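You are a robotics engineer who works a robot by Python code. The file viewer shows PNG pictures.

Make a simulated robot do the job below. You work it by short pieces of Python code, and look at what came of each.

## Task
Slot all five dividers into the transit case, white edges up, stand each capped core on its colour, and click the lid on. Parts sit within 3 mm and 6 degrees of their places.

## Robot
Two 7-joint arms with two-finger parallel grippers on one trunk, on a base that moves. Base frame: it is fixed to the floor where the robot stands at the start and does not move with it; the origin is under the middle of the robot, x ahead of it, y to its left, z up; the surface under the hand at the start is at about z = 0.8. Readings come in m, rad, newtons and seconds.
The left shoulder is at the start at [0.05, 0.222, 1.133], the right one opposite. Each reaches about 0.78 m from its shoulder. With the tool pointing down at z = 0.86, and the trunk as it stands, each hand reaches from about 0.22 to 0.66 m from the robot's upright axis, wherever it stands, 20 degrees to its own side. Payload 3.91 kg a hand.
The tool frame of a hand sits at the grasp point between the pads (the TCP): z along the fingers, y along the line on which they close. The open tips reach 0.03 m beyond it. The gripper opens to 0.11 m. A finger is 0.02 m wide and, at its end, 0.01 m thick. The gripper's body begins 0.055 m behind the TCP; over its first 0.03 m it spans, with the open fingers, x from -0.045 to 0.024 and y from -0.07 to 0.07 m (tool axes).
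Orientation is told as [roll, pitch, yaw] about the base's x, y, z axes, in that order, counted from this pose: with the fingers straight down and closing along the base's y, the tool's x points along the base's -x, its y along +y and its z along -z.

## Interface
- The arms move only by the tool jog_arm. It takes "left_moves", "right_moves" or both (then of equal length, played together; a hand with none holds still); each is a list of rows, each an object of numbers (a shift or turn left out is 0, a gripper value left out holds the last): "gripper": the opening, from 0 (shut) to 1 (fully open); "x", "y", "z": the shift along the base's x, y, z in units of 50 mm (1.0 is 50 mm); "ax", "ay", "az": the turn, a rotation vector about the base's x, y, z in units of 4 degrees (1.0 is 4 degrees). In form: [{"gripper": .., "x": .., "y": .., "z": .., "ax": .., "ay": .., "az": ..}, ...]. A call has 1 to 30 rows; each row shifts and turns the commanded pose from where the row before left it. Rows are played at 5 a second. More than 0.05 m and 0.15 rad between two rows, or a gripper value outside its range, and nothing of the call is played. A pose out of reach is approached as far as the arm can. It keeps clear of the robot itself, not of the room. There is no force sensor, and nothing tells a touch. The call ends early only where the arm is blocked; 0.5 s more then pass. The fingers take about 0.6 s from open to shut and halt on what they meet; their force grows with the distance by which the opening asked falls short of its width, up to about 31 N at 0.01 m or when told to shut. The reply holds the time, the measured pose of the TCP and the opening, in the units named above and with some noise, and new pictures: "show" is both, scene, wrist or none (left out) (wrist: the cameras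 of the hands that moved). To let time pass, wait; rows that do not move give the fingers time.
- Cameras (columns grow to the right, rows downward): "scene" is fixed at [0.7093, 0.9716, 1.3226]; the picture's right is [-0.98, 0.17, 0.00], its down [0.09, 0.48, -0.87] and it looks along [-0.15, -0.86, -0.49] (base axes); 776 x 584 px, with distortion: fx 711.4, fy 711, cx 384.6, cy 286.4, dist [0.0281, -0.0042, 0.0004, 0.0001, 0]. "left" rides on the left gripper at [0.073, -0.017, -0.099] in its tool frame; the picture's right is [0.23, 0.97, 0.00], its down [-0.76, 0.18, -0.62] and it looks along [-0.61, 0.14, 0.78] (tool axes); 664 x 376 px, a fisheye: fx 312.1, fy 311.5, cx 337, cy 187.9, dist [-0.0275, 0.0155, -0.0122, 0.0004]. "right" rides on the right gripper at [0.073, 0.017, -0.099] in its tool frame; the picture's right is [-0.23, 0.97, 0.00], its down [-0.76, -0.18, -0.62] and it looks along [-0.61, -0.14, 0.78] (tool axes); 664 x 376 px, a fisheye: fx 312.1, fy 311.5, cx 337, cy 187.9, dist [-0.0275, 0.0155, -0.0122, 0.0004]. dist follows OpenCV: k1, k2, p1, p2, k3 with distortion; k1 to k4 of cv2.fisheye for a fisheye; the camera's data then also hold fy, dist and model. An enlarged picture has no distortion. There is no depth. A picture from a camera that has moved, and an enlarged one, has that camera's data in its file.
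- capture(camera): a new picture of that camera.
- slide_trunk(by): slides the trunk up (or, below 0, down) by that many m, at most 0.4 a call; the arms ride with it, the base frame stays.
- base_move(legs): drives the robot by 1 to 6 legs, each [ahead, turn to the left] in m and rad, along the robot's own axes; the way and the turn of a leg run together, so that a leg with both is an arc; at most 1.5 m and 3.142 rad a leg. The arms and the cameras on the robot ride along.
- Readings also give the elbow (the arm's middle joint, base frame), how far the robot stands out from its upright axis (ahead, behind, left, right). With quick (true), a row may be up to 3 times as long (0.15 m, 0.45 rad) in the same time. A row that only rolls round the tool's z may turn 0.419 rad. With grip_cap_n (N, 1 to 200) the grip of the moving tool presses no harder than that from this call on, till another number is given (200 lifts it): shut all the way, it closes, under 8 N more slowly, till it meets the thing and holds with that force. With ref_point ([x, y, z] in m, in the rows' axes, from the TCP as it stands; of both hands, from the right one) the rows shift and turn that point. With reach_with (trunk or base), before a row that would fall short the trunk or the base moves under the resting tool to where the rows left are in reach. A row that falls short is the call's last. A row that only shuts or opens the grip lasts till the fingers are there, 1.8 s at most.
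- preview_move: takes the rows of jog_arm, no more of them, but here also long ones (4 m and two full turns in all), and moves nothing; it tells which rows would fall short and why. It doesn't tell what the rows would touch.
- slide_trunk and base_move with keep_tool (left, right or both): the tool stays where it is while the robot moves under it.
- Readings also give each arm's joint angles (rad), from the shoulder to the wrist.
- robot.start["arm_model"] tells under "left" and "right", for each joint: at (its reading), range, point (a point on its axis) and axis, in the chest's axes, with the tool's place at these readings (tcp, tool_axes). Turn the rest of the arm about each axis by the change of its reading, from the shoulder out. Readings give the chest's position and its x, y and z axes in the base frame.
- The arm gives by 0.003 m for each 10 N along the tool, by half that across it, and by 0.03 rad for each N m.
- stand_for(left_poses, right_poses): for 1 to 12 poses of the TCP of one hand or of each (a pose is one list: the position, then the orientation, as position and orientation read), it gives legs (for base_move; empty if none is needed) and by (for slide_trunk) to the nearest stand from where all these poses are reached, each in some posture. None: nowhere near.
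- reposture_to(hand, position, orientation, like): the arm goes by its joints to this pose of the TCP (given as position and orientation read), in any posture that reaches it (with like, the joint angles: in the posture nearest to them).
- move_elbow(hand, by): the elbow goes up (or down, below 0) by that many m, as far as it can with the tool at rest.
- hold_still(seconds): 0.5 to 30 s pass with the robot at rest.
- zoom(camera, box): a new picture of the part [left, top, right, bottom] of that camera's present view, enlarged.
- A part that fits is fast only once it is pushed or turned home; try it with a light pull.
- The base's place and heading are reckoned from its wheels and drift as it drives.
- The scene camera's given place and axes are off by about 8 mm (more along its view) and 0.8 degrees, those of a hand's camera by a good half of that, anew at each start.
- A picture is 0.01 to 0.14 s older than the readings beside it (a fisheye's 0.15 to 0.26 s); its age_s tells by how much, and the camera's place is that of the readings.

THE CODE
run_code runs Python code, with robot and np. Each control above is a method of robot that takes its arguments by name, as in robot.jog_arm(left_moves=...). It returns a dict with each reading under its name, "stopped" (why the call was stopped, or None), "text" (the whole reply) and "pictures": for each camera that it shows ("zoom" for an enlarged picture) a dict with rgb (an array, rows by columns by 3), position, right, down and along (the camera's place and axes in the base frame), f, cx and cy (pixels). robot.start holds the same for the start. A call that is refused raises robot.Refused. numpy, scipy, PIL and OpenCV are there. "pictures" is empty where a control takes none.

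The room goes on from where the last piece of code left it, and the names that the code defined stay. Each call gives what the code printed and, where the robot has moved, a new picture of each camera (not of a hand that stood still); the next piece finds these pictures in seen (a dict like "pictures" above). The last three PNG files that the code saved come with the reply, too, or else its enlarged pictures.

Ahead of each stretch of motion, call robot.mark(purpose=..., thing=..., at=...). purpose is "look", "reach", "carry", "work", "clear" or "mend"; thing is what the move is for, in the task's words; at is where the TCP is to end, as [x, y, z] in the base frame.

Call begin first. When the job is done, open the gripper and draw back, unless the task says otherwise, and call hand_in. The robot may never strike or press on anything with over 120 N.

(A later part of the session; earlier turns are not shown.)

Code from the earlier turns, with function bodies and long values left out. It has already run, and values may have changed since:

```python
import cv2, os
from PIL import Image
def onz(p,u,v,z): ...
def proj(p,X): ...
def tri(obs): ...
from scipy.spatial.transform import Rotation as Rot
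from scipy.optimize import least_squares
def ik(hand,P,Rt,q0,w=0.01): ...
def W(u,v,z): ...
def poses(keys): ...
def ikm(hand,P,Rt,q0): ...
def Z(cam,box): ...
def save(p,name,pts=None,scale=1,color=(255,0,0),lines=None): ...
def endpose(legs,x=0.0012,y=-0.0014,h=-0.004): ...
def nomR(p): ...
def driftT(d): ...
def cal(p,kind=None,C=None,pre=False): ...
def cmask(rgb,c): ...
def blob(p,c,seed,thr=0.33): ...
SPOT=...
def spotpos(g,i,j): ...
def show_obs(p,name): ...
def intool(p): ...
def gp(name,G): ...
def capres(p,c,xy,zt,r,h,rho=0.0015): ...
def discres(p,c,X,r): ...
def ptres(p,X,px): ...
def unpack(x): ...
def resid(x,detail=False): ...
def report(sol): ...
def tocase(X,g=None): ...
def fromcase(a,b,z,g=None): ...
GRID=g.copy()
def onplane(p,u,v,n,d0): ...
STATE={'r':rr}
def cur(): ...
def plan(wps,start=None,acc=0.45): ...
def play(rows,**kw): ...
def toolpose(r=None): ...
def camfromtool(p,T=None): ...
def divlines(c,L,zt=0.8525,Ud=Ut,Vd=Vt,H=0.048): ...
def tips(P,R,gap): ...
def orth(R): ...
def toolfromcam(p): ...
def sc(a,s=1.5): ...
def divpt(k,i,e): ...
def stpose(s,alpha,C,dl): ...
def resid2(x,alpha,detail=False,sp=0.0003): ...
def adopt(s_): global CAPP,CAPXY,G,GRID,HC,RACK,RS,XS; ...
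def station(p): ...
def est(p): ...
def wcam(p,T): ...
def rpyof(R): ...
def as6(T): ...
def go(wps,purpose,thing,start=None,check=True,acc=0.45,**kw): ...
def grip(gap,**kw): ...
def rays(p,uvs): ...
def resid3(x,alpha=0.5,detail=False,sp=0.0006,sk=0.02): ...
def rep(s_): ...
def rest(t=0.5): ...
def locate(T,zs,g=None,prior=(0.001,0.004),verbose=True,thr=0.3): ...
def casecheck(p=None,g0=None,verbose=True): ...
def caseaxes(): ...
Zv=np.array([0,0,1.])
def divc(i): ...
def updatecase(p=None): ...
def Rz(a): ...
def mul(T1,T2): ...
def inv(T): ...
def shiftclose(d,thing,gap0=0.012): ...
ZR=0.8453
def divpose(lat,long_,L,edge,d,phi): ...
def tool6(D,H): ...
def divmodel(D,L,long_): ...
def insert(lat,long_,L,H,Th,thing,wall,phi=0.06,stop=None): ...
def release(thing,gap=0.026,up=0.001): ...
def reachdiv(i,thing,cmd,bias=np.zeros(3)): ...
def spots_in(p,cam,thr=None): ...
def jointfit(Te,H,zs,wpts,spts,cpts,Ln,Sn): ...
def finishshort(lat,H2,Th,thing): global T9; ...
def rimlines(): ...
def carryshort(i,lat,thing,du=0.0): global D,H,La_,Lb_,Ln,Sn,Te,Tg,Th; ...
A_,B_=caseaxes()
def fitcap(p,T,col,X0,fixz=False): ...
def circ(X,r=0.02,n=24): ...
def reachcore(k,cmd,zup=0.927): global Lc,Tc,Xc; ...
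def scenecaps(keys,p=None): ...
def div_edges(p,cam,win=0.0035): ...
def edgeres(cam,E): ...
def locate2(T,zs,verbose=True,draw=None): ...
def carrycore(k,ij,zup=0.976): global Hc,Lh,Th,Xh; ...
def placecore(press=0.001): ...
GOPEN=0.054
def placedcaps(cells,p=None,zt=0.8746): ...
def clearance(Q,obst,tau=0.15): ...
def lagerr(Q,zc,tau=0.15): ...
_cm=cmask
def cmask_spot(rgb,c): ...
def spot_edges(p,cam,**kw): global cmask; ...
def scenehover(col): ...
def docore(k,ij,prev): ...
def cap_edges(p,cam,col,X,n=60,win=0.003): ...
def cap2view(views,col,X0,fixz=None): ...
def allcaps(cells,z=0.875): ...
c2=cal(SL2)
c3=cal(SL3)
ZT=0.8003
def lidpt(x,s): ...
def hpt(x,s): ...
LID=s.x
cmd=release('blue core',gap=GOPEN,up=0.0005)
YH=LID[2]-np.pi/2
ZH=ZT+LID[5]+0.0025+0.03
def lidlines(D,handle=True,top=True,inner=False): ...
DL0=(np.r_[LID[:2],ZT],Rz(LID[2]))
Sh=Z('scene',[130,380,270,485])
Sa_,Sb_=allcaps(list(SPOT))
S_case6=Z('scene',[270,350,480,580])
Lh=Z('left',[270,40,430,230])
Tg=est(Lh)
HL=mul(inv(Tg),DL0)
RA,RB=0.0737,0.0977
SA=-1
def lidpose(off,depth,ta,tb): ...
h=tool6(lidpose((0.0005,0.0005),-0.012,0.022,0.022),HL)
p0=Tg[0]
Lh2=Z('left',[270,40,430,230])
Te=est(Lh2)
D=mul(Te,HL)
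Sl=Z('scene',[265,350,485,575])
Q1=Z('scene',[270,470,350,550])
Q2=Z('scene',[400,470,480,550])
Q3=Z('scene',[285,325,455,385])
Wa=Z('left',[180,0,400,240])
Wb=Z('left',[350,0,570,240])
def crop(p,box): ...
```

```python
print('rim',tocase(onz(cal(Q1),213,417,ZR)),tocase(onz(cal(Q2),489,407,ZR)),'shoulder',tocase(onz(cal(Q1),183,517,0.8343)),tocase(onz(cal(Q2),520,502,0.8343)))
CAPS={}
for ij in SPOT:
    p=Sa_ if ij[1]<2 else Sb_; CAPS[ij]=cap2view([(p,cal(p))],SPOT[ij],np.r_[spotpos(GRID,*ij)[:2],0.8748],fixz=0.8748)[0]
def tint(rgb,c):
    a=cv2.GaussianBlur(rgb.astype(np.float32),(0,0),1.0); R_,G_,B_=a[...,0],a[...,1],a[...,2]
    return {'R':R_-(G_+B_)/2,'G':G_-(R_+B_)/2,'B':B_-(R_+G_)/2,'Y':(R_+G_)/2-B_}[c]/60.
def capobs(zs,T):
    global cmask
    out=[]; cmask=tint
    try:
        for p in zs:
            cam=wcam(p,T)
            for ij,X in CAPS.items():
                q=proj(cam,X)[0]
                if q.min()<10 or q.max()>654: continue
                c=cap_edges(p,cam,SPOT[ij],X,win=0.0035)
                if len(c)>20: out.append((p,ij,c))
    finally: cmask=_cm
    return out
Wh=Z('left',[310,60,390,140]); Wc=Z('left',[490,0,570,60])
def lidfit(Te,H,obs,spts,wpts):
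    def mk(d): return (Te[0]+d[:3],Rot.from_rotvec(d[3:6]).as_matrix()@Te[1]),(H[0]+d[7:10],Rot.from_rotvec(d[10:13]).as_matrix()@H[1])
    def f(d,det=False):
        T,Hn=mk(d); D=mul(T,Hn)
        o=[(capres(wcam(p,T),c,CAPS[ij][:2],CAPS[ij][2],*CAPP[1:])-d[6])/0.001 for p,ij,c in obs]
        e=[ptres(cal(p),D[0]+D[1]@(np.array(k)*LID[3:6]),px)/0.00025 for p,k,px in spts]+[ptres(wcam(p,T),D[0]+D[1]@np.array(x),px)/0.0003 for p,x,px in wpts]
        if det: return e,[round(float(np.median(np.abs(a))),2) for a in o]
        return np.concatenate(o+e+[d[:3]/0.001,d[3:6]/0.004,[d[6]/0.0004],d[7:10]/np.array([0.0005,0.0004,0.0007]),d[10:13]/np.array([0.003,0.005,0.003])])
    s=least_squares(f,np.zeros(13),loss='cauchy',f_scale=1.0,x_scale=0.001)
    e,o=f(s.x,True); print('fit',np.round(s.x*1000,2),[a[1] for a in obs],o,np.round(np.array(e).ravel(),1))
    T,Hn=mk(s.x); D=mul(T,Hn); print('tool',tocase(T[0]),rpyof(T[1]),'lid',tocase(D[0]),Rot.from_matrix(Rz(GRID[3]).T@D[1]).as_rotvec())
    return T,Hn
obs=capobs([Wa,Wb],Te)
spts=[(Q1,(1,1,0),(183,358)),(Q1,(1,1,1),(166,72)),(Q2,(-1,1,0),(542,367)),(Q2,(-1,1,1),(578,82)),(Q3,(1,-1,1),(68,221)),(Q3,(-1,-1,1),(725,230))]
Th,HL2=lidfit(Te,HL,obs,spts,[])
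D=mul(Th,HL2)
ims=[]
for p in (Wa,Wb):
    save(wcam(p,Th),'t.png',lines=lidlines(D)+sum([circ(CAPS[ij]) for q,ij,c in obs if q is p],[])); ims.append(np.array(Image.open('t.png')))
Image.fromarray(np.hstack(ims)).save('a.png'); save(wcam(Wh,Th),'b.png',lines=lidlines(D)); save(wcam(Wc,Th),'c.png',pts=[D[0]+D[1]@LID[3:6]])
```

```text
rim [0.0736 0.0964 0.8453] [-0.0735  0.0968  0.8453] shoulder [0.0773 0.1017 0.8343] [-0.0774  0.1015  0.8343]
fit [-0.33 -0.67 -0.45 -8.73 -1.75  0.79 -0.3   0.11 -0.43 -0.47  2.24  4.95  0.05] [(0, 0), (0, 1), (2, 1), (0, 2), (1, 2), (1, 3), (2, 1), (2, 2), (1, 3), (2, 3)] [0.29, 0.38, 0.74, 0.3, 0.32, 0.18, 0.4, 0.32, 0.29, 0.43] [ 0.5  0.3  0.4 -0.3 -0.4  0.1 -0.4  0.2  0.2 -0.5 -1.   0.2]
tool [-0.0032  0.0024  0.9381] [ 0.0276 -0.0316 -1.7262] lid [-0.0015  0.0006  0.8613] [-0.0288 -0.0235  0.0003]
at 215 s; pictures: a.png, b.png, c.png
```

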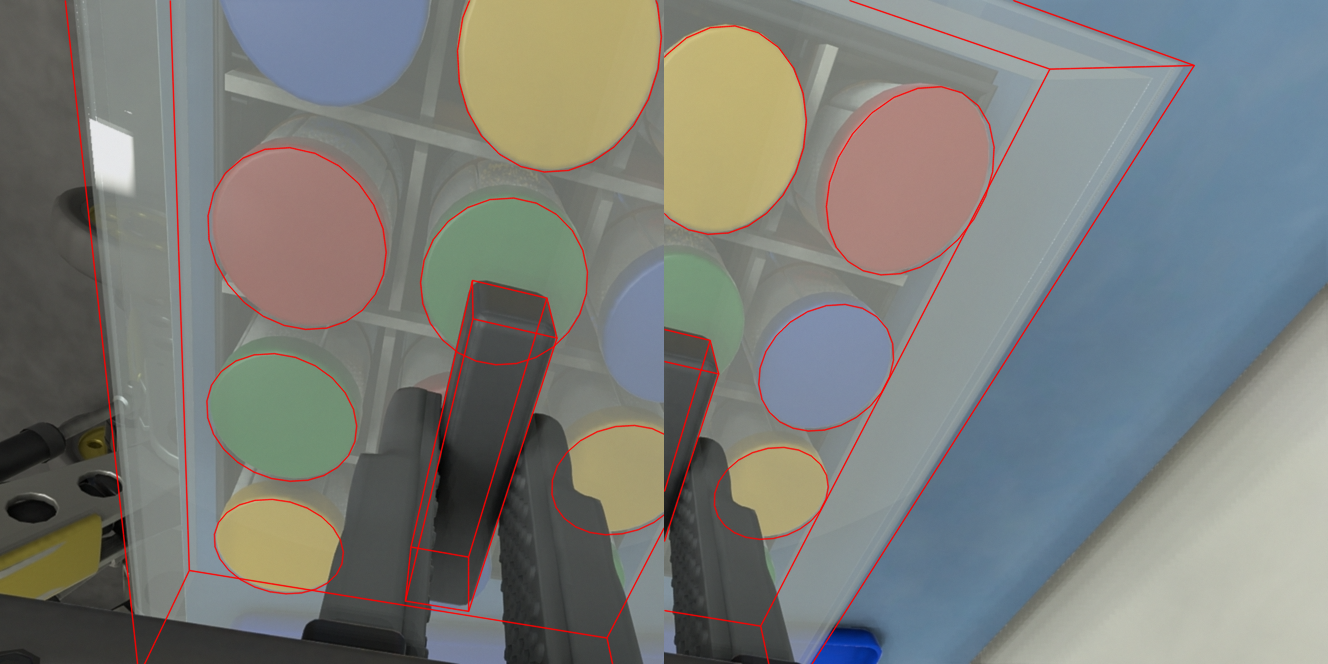

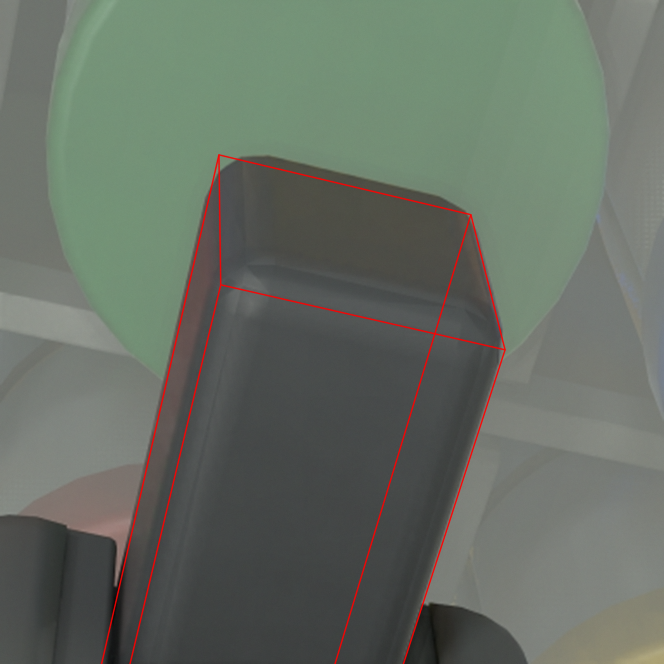

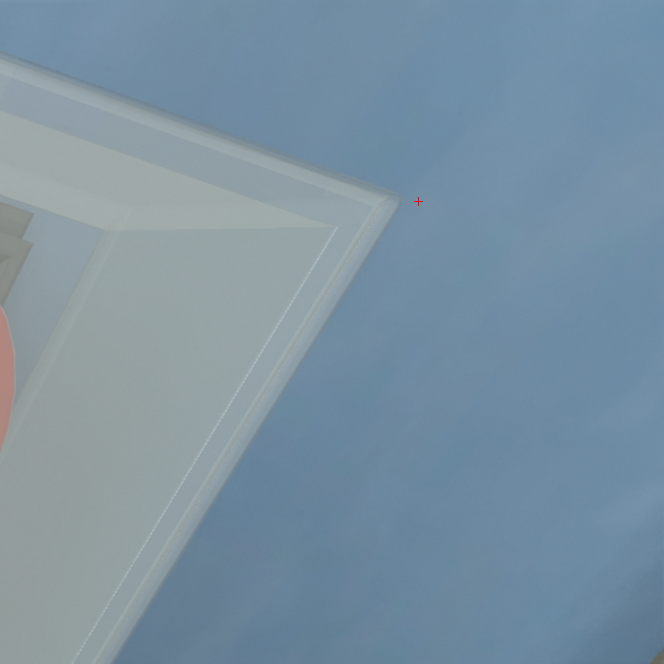

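```python
cw=wcam(Wc,Th); cb=D[0]+D[1]@(LID[3:6]*[1,1,0]); print('model corner',tocase(cb),'top',tocase(D[0]+D[1]@LID[3:6]))
print('lid bottom corner',tocase(onz(cw,135,207,cb[2])),'top',tocase(onz(cw,402,198,cb[2]+0.0468)),'inner chamfer',tocase(onz(cw,108,231,cb[2]+0.002)))
print('rim corner',tocase(onz(cw,34,243,ZR)),'shoulder',tocase(onz(cw,33,213,0.8343)))
print(tri([(cw,135,207),(cal(Q1),183,358)])[1],tocase(tri([(cw,135,207),(cal(Q1),183,358)])[0]),tocase(tri([(cw,34,243),(cal(Q1),213,417)])[0]),tocase(tri([(cw,33,213),(cal(Q1),183,517)])[0]))
Wd=Z('left',[460,0,530,50])
```

```text
model corner [0.0756 0.1012 0.8603] top [0.0745 0.1026 0.907 ]
lid bottom corner [0.0756 0.1013 0.8603] top [0.0729 0.1024 0.9071] inner chamfer [0.0728 0.0984 0.8623]
rim corner [0.0731 0.0965 0.8453] shoulder [0.0764 0.1003 0.8343]
[np.float64(9.029212122119856e-05), np.float64(9.02921212211041e-05)] [0.0757 0.1013 0.8604] [0.0734 0.0965 0.8452] [0.0774 0.1004 0.8327]
at 215 s; pictures: 510_zoom.png
```

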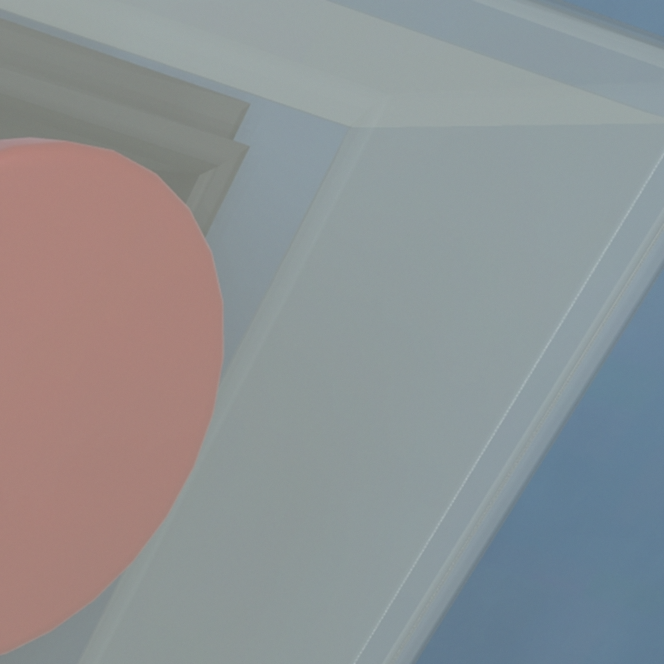

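```python
start=as6((Th[0]+B_*0.0005,Th[1]))
keys=[((0.0012,0.0012),0.0035,0.024,0.024,0.025,0.001),((-0.0009,-0.0008),0.0042,0.023,0.023,0.007,0.0004),((-0.0006,-0.0006),0.006,0,0,0.012,0.0005),((0,0),0.0085,0,0,0.01,0)]
wps=[]
for off,dep,ta,tb,v,rad in keys:
    t=tool6(lidpose(off,dep,ta,tb),HL2); wps.append(dict(p=t[:3],rpy=t[3:],v=v,rad=rad))
r=go(wps,'carry','lid',start=start); rest()
def lidlook():
    global Q1,Q2,Q3,Te,D
    Q1=Z('scene',[270,480,350,560]); Q2=Z('scene',[400,480,480,560]); Q3=Z('scene',[285,345,455,405]); Lh2=Z('left',[310,60,390,140]); Te=est(Lh2)
    D=mul(Te,HL2); print('tool',tocase(Te[0]),rpyof(Te[1]),'cmd',tocase(STATE['cmd'][:3]),STATE['cmd'][3:],'lid',tocase(D[0]))
    Ds=(np.r_[GRID[:2],0.8343],Rz(GRID[3]))
    for p,ks in [(Q1,[(1,1,0),(1,1,1)]),(Q2,[(-1,1,0),(-1,1,1)]),(Q3,[(1,-1,1),(-1,-1,1)])]:
        print('seated would be',np.round(proj(cal(p),[Ds[0]+Ds[1]@(np.array(k)*LID[3:6]) for k in ks]),0).tolist())
    save(Q1,'a.png');save(Q2,'b.png');save(Q3,'c.png')
lidlook()
```

```text
t 217.2 uv [0.5491 0.5337 0.9145] rpy deg [ -0.1146   0.4584 -98.8352] gap 0.0153 q [1.702, 1.852, -1.747, 1.908, 1.511, -1.538, -1.356] chest z 1.1275 rows 10
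tool [ 0.0007 -0.0012  0.9147] [ 0.0003  0.006  -1.7263] cmd [ 0.0001 -0.0004  0.9136] [ 0.0041 -0.0028 -1.7261] lid [ 0.0003 -0.0002  0.8378]
seated would be [[185.0, 438.0], [160.0, 153.0]]
seated would be [[518.0, 424.0], [541.0, 141.0]]
seated would be [[64.0, 236.0], [707.0, 232.0]]
at 218 s; pictures: scene, left, a.png, b.png, c.png
```

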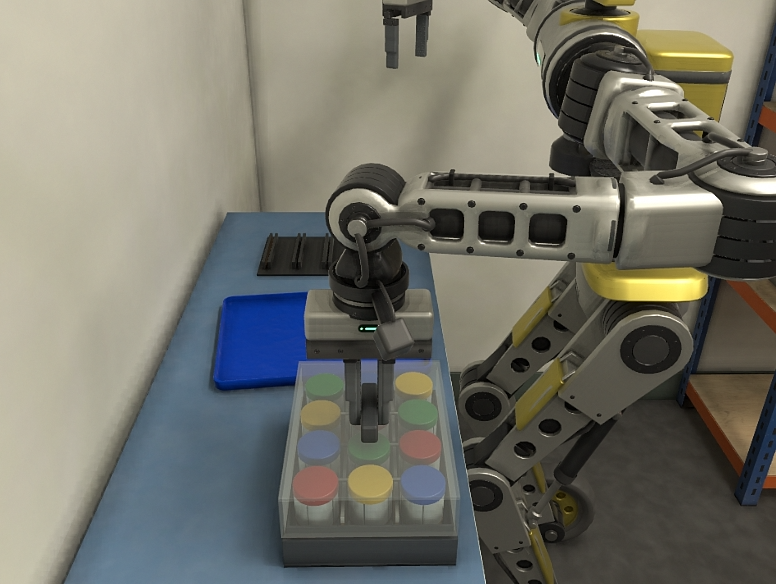

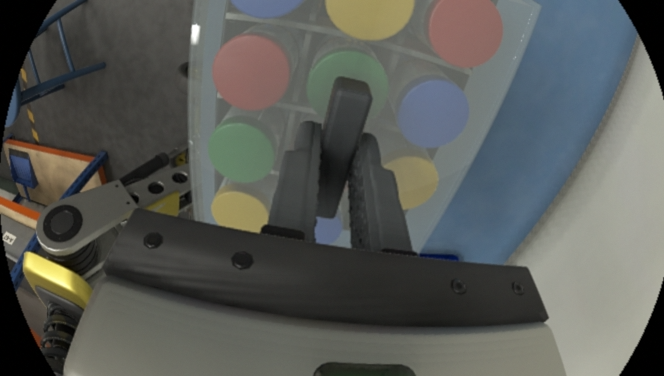

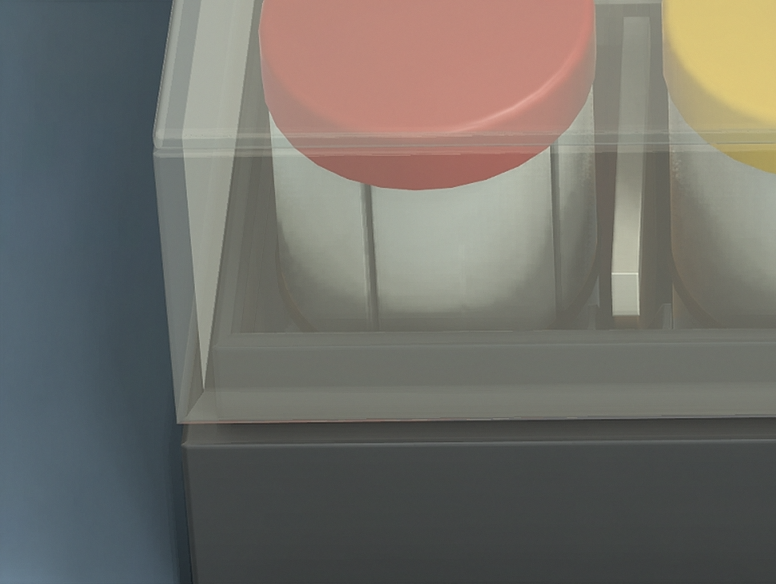

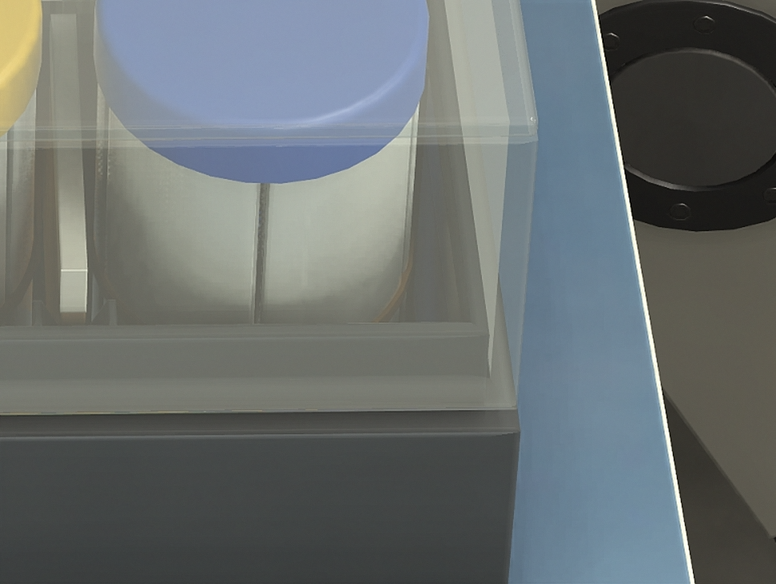

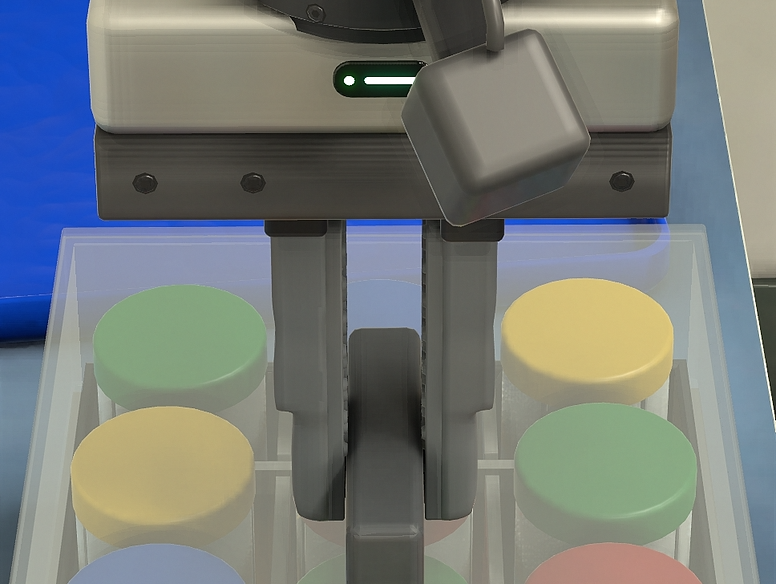

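```python
cmd=STATE['cmd'].copy()
r=go([dict(p=cmd[:3]-Zv*0.012,rpy=cmd[3:],v=0.015)],'work','lid',start=cmd); rest()
lidlook()
```

```text
t 218.8 uv [0.5487 0.5343 0.9121] rpy deg [  0.1146   0.4011 -98.8352] gap 0.0154 q [1.691, 1.85, -1.754, 1.901, 1.513, -1.518, -1.361] chest z 1.1281 rows 5
tool [-0.0003 -0.0007  0.9119] [ 0.0022  0.0055 -1.7262] cmd [ 0.0001 -0.0004  0.9016] [ 0.0041 -0.0028 -1.7261] lid [-0.0006  0.0003  0.8351]
seated would be [[185.0, 438.0], [160.0, 153.0]]
seated would be [[518.0, 424.0], [541.0, 141.0]]
seated would be [[64.0, 236.0], [707.0, 232.0]]
at 219 s; pictures: scene, left, a.png, b.png, c.png
```

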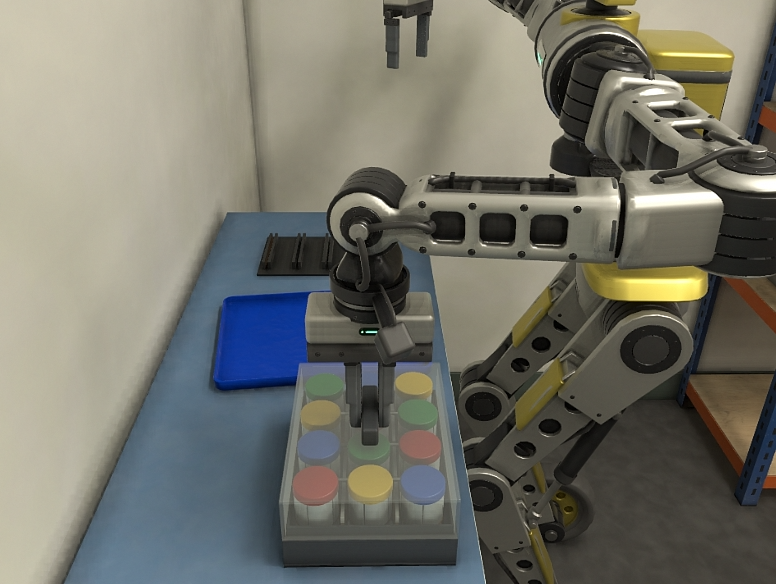

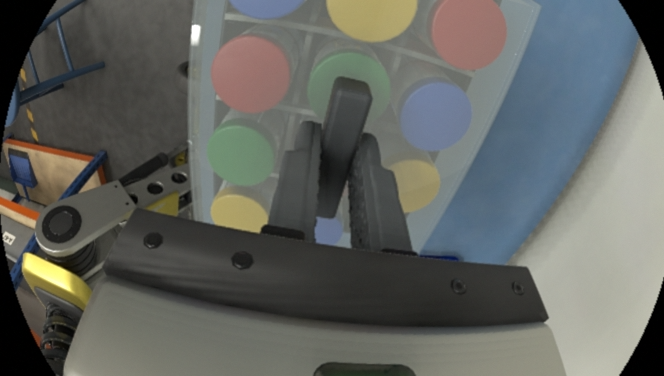

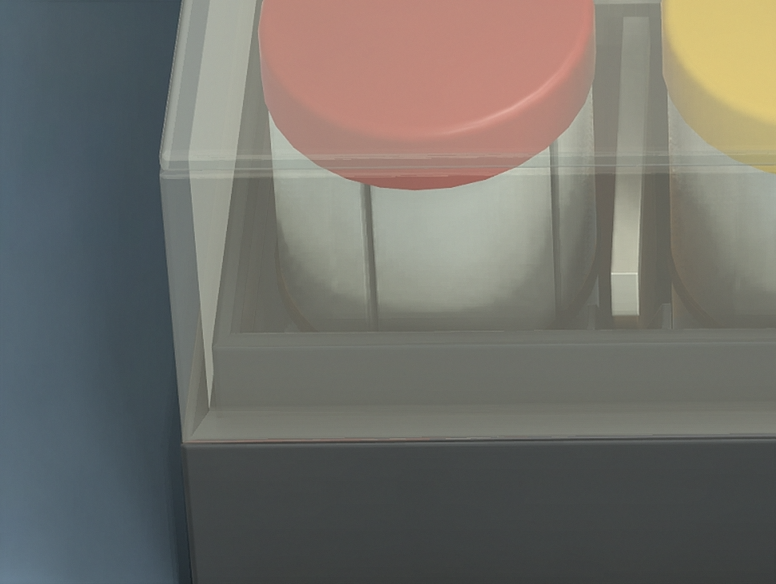

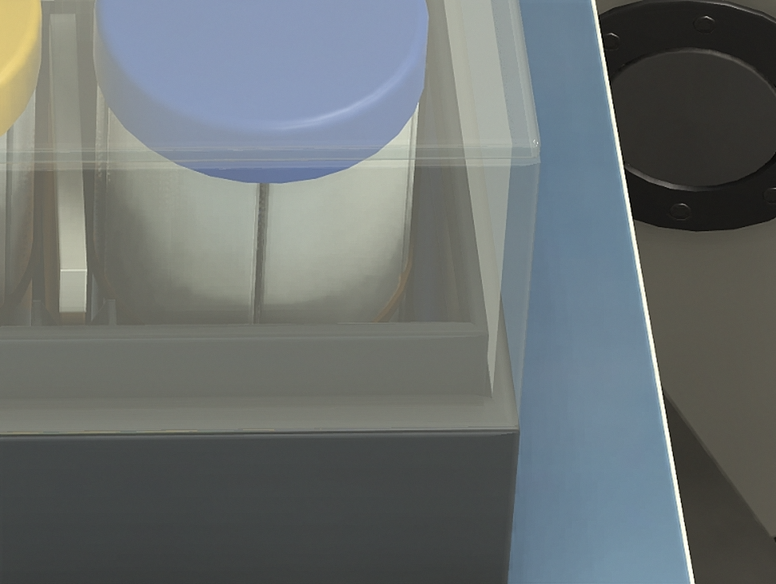

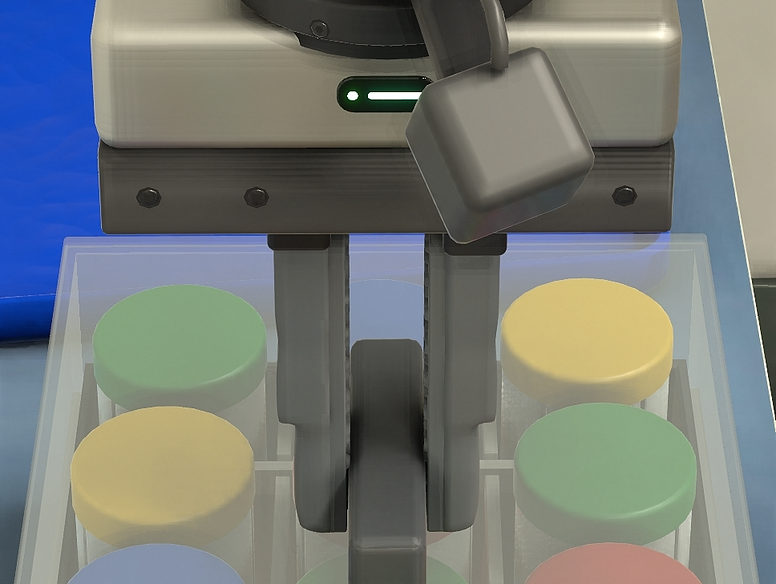

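```python
cmd=STATE['cmd'].copy()
r=go([dict(p=cmd[:3]+Zv*0.0124,rpy=cmd[3:],v=0.02)],'work','lid',start=cmd); rest()
lidlook()
Qf=Z('scene',[270,500,390,584]); save(Qf,'c.png')
```

```text
t 220.6 uv [0.5488 0.5345 0.9168] rpy deg [  0.1719   0.5157 -98.8925] gap 0.0153 q [1.691, 1.857, -1.735, 1.913, 1.513, -1.534, -1.358] chest z 1.128 rows 4
tool [-0.0002 -0.0007  0.9157] [ 0.0019  0.0077 -1.7269] cmd [ 0.0001 -0.0004  0.914 ] [ 0.0041 -0.0028 -1.7261] lid [-0.0005  0.0004  0.8389]
seated would be [[185.0, 438.0], [160.0, 153.0]]
seated would be [[518.0, 424.0], [541.0, 141.0]]
seated would be [[64.0, 236.0], [707.0, 232.0]]
at 221 s; pictures: scene, left, a.png, b.png, c.png
```

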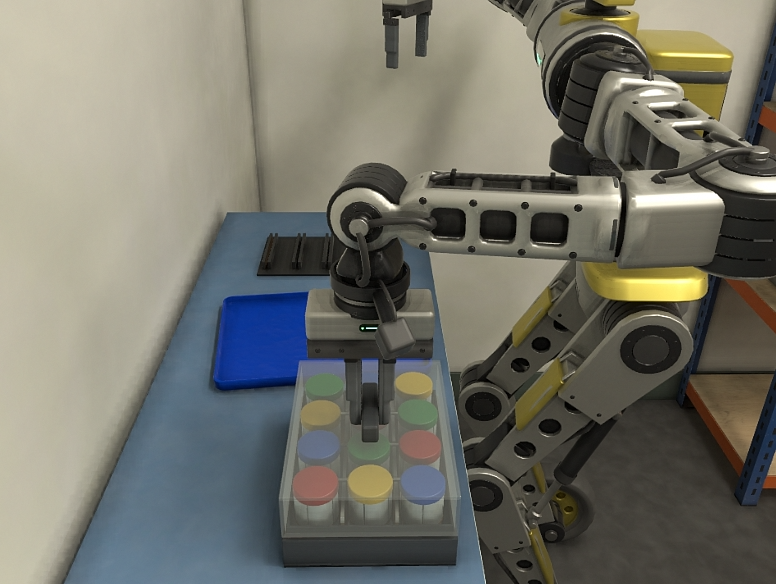

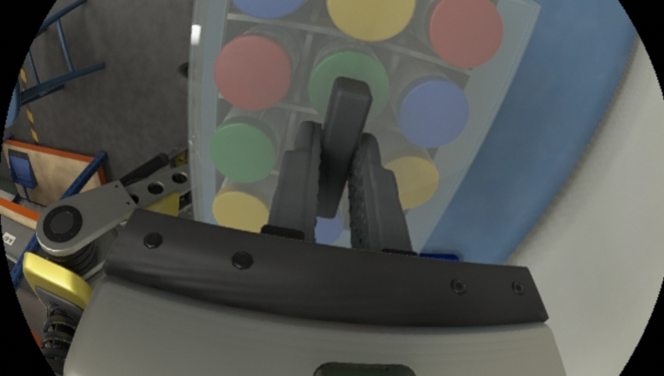

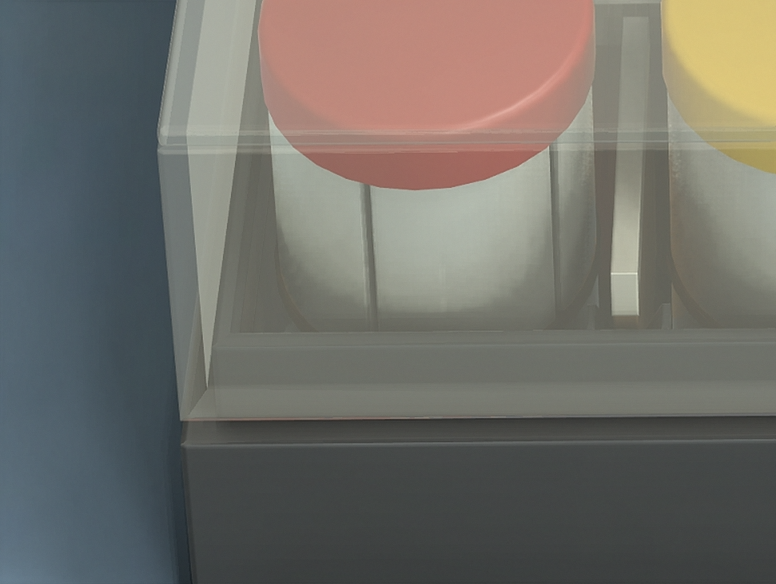

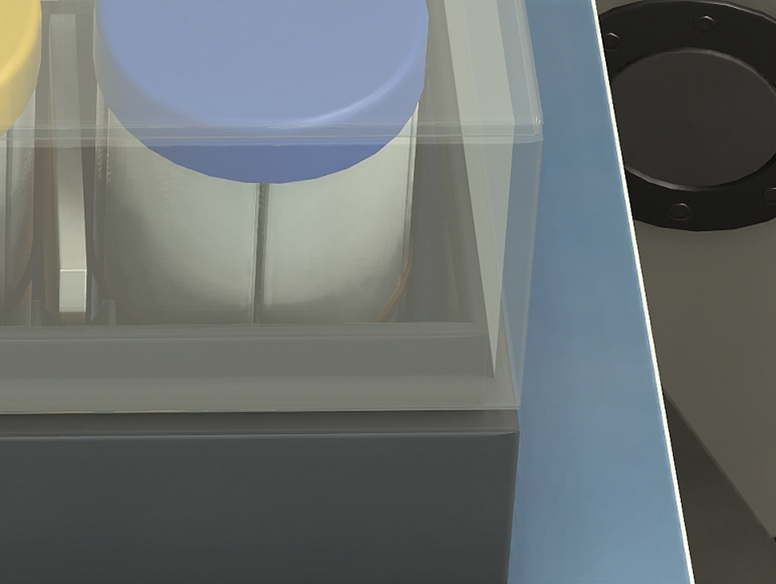

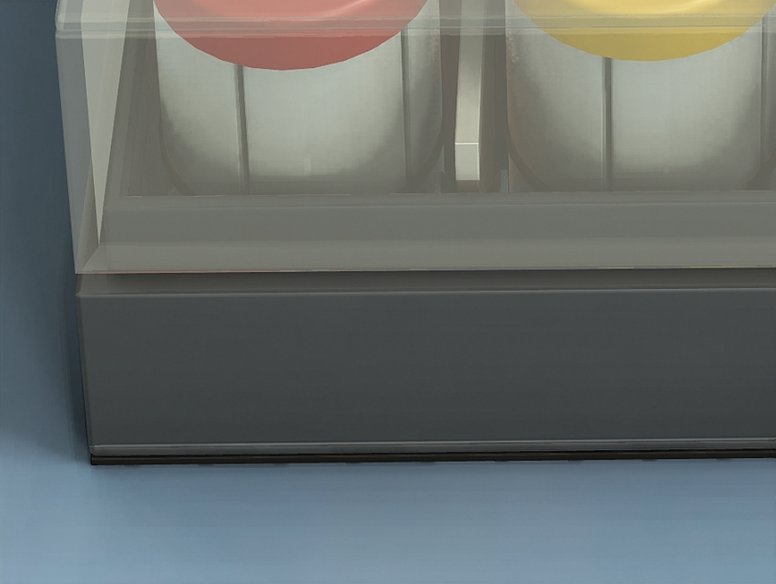

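```python
cmd=STATE['cmd'].copy(); CMDL=cmd.copy()
r=go([dict(p=cmd[:3]+Zv*0.014,rpy=cmd[3:],v=0.04)],'mend','lid',start=cmd); rest()
lidlook()
Wa=Z('left',[180,0,400,240]); Wb=Z('left',[350,0,570,240]); Wc=Z('left',[490,0,570,60])
Q3=Z('scene',[285,330,455,390])
for p,ks in [(Q1,[(1,1,0),(1,1,1)]),(Q2,[(-1,1,0),(-1,1,1)]),(Q3,[(1,-1,1),(-1,-1,1)])]:
    print(np.round(proj(cal(p),[D[0]+D[1]@(np.array(k)*LID[3:6]) for k in ks]),0).tolist())
save(Q3,'c.png')
```

```text
t 221.8 uv [0.5503 0.5362 0.9302] rpy deg [  0.0573   0.5157 -98.8925] gap 0.0153 q [1.698, 1.854, -1.696, 1.911, 1.527, -1.58, -1.358] chest z 1.128 rows 2
tool [0.0019 0.0007 0.9296] [ 0.0018  0.0075 -1.726 ] cmd [ 0.0001 -0.0004  0.928 ] [ 0.0041 -0.0028 -1.7261] lid [0.0016 0.0019 0.8528]
seated would be [[185.0, 438.0], [160.0, 153.0]]
seated would be [[518.0, 424.0], [541.0, 141.0]]
seated would be [[64.0, 236.0], [707.0, 232.0]]
[[160.0, 336.0], [133.0, 39.0]]
[[516.0, 320.0], [538.0, 24.0]]
[[53.0, 248.0], [704.0, 243.0]]
at 222 s; pictures: scene, left, a.png, b.png, c.png
```

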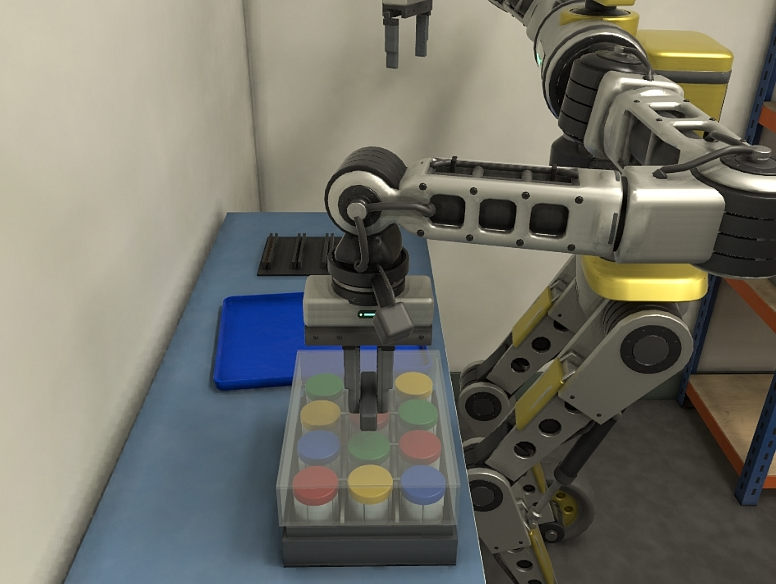

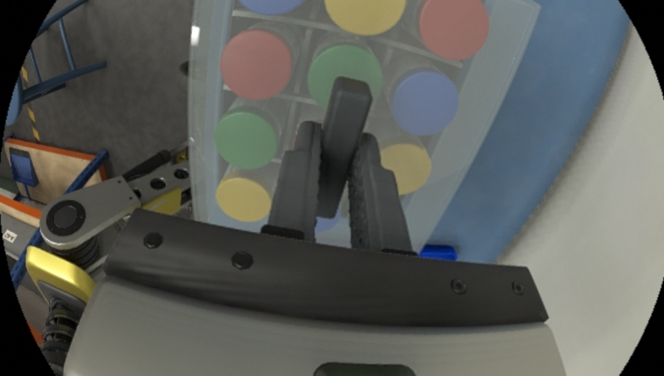

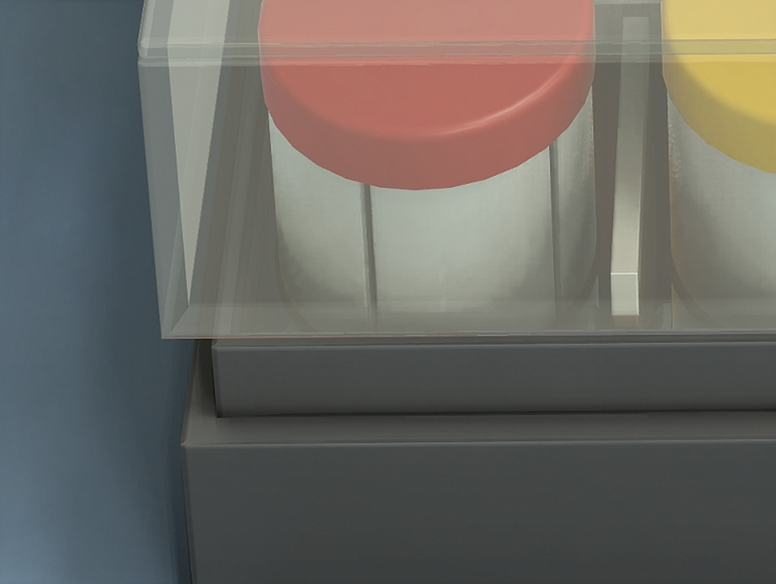

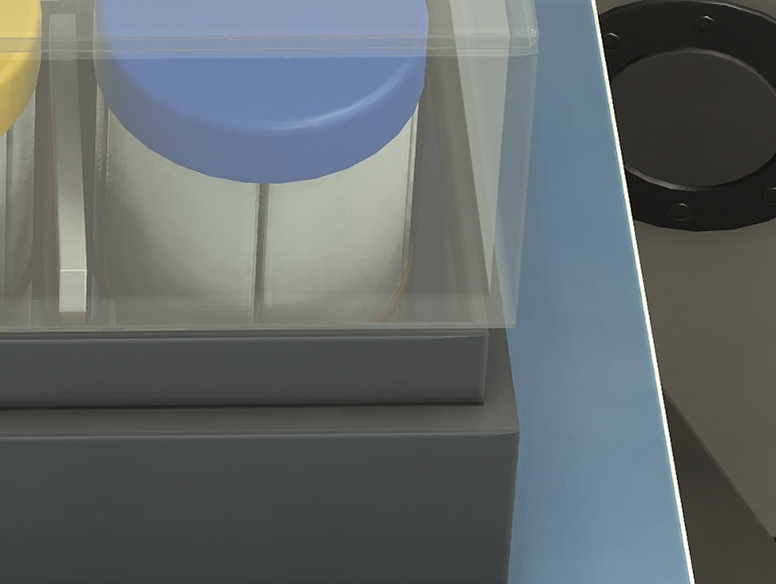

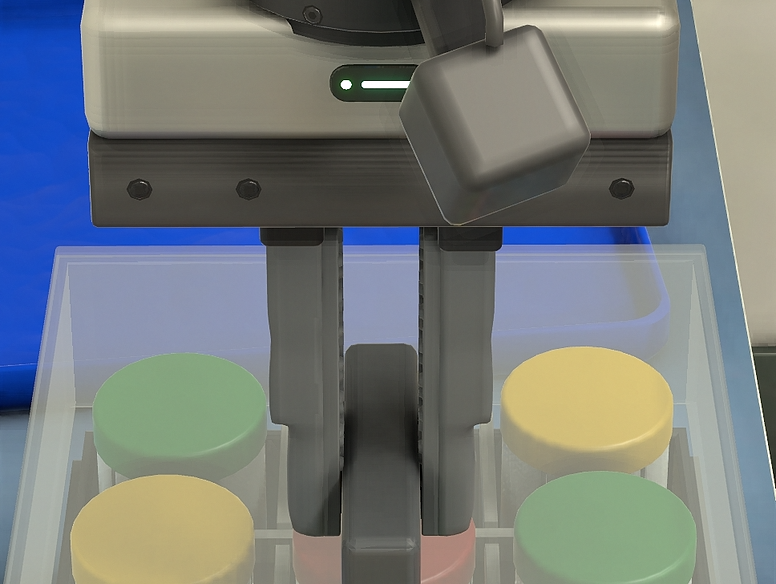

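```python
keys=[((0.0012,0.0010),-0.001,0.018,0.018,0.02,0.001),((0.0012,0.0010),0.0035,0.022,0.022,0.015,0.001),((-0.0009,-0.0008),0.0042,0.021,0.021,0.007,0.0004),((-0.0006,-0.0006),0.006,0,0,0.012,0.0005),((0,0),0.0085,0,0,0.01,0)]
wps=[]
for off,dep,ta,tb,v,rad in keys:
    t=tool6(lidpose(off,dep,ta,tb),HL2); wps.append(dict(p=t[:3],rpy=t[3:],v=v,rad=rad))
r=go(wps,'mend','lid',start=STATE['cmd'].copy())
Te=toolpose(); print(tocase(Te[0]),rpyof(Te[1]))
assert Te[0][2]<0.9165 and abs(rpyof(Te[1])[1]-0.006)<0.008 and abs(rpyof(Te[1])[0])<0.008
cmd=STATE['cmd'].copy()
r=go([dict(p=[cmd[0],cmd[1],0.8943],rpy=cmd[3:],v=0.015)],'work','lid',start=cmd); rest(1.0)
lidlook()
```

```text
t 224.5 uv [0.549  0.5356 0.9148] rpy deg [  0.1719   0.2865 -98.8925] gap 0.0153 q [1.676, 1.855, -1.728, 1.911, 1.518, -1.525, -1.358] chest z 1.128 rows 10
[-0.     -0.      0.9148] [ 0.003  0.005 -1.726]
t 226.3 uv [0.5488 0.5355 0.9126] rpy deg [  0.1719   0.5157 -98.7779] gap 0.0154 q [1.665, 1.848, -1.73, 1.899, 1.517, -1.515, -1.36] chest z 1.1254 rows 7
tool [0.0007 0.0001 0.9119] [ 0.0039  0.0093 -1.7249] cmd [ 0.0001 -0.0004  0.8943] [ 0.0041 -0.0028 -1.7261] lid [0.0005 0.0013 0.8351]
seated would be [[185.0, 438.0], [160.0, 153.0]]
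seated would be [[518.0, 424.0], [541.0, 141.0]]
seated would be [[64.0, 236.0], [707.0, 232.0]]
at 227 s; pictures: scene, left, a.png, b.png, c.png
```

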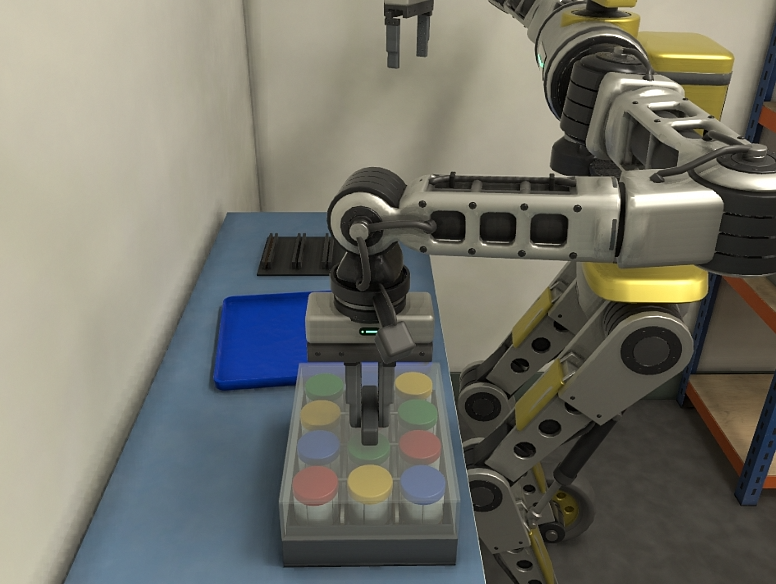

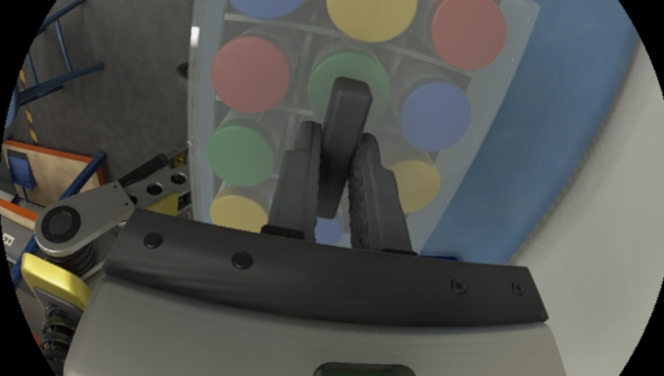

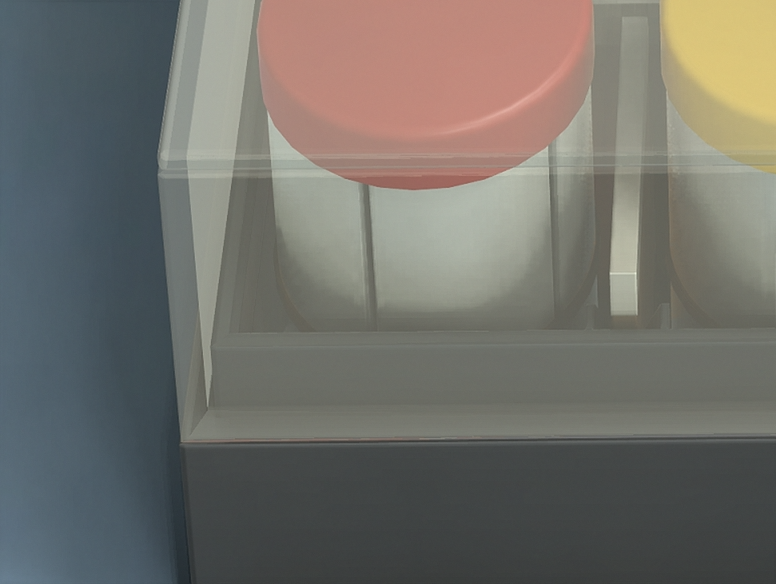

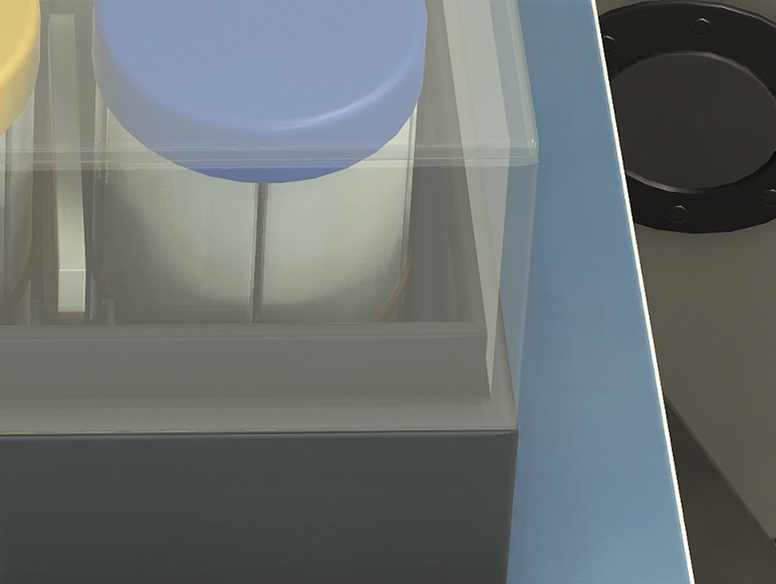

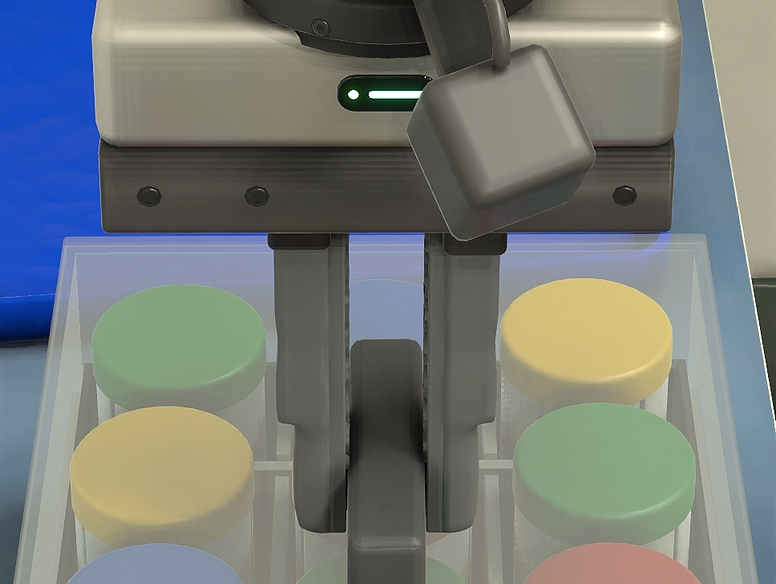

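```python
cmd=STATE['cmd'].copy()
r=go([dict(p=[cmd[0],cmd[1],0.908],rpy=cmd[3:],v=0.02),dict(p=[cmd[0],cmd[1],0.9114],rpy=cmd[3:],v=0.006)],'work','lid',start=cmd); rest()
print(cur()); lidlook()
```

```text
t 228.8 uv [0.5489 0.5355 0.9126] rpy deg [  0.0573   0.5157 -98.7779] gap 0.0154 q [1.662, 1.854, -1.719, 1.911, 1.517, -1.52, -1.354] chest z 1.1249 rows 7
[ 0.626   0.443   0.9126  0.001   0.009  -1.724 ]
tool [0.0007 0.0001 0.912 ] [ 0.002   0.0091 -1.7251] cmd [ 0.0001 -0.0004  0.9114] [ 0.0041 -0.0028 -1.7261] lid [0.0004 0.0013 0.8352]
seated would be [[185.0, 438.0], [160.0, 153.0]]
seated would be [[518.0, 424.0], [541.0, 141.0]]
seated would be [[64.0, 236.0], [707.0, 232.0]]
at 229 s; pictures: scene, a.png, b.png, c.png
```

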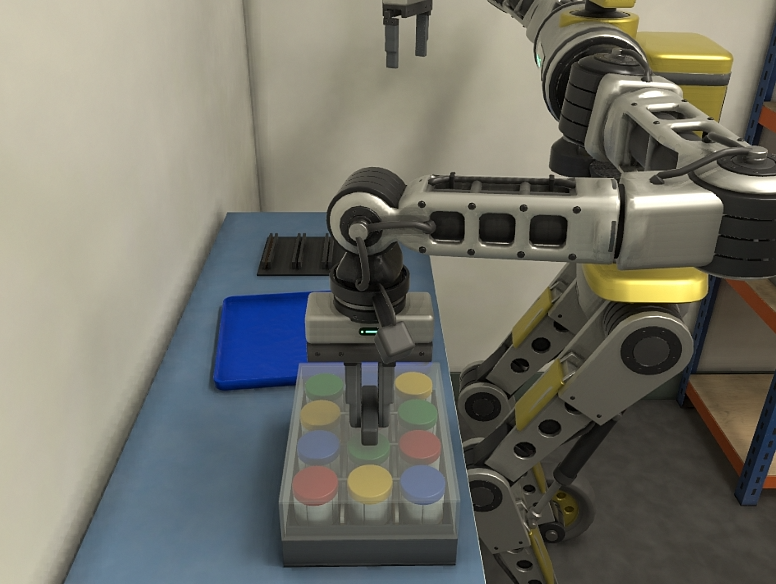

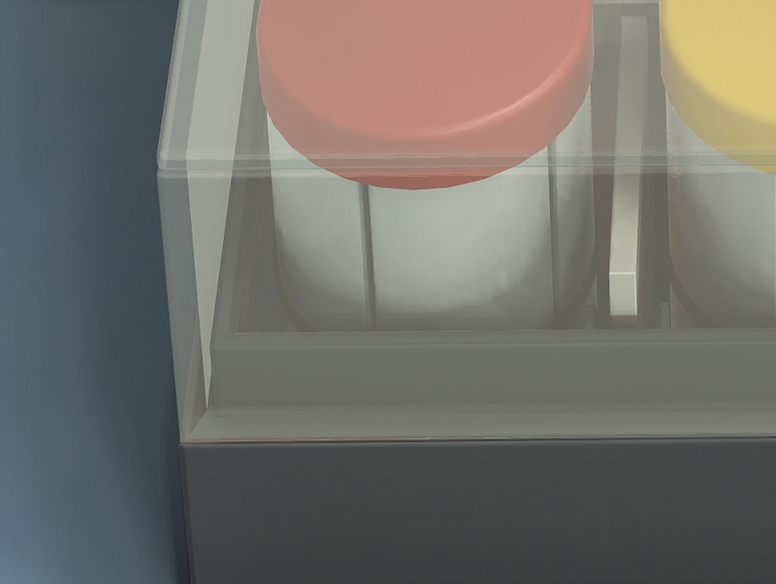

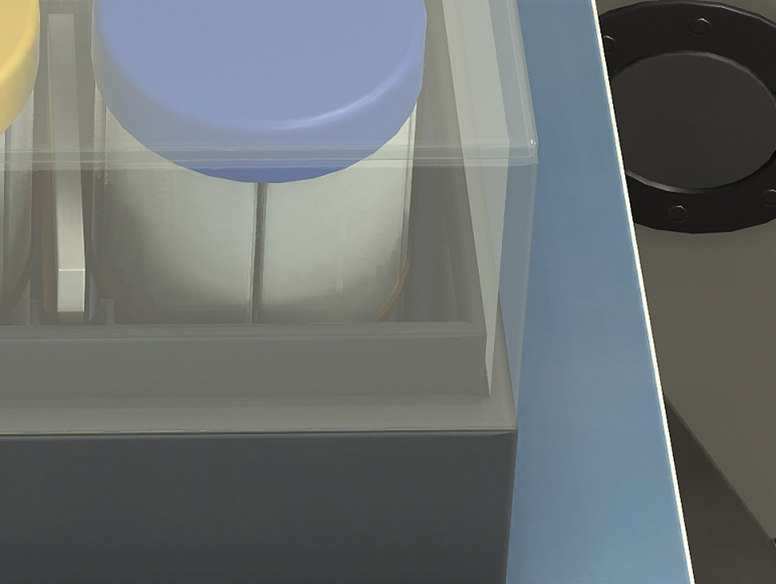

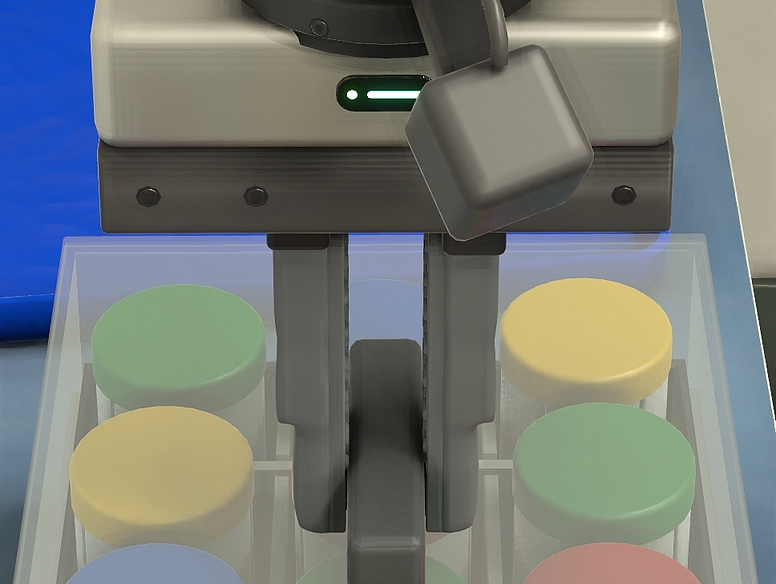

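```python
cmd=STATE['cmd'].copy()
robot.mark(purpose='work',thing='lid',at=[float(cmd[0]),float(cmd[1]),0.9126])
play([dict(z=0.0006/0.05)]*2); STATE['cmd'][2]+=0.0012; rest()
print(cur()); lidlook()
```

```text
t 229.8 uv [0.549  0.5355 0.9126] rpy deg [  0.0573   0.5157 -98.7779] gap 0.0154 q [1.66, 1.854, -1.719, 1.911, 1.517, -1.52, -1.354] chest z 1.125 rows 2
[ 0.626   0.443   0.9126  0.001   0.009  -1.724 ]
tool [ 0.0003 -0.0005  0.912 ] [ 0.0017  0.0081 -1.7246] cmd [ 0.0001 -0.0004  0.9126] [ 0.0041 -0.0028 -1.7261] lid [0.     0.0007 0.8351]
seated would be [[185.0, 438.0], [160.0, 153.0]]
seated would be [[518.0, 424.0], [541.0, 141.0]]
seated would be [[64.0, 236.0], [707.0, 232.0]]
at 230 s; pictures: scene, a.png, b.png, c.png
```

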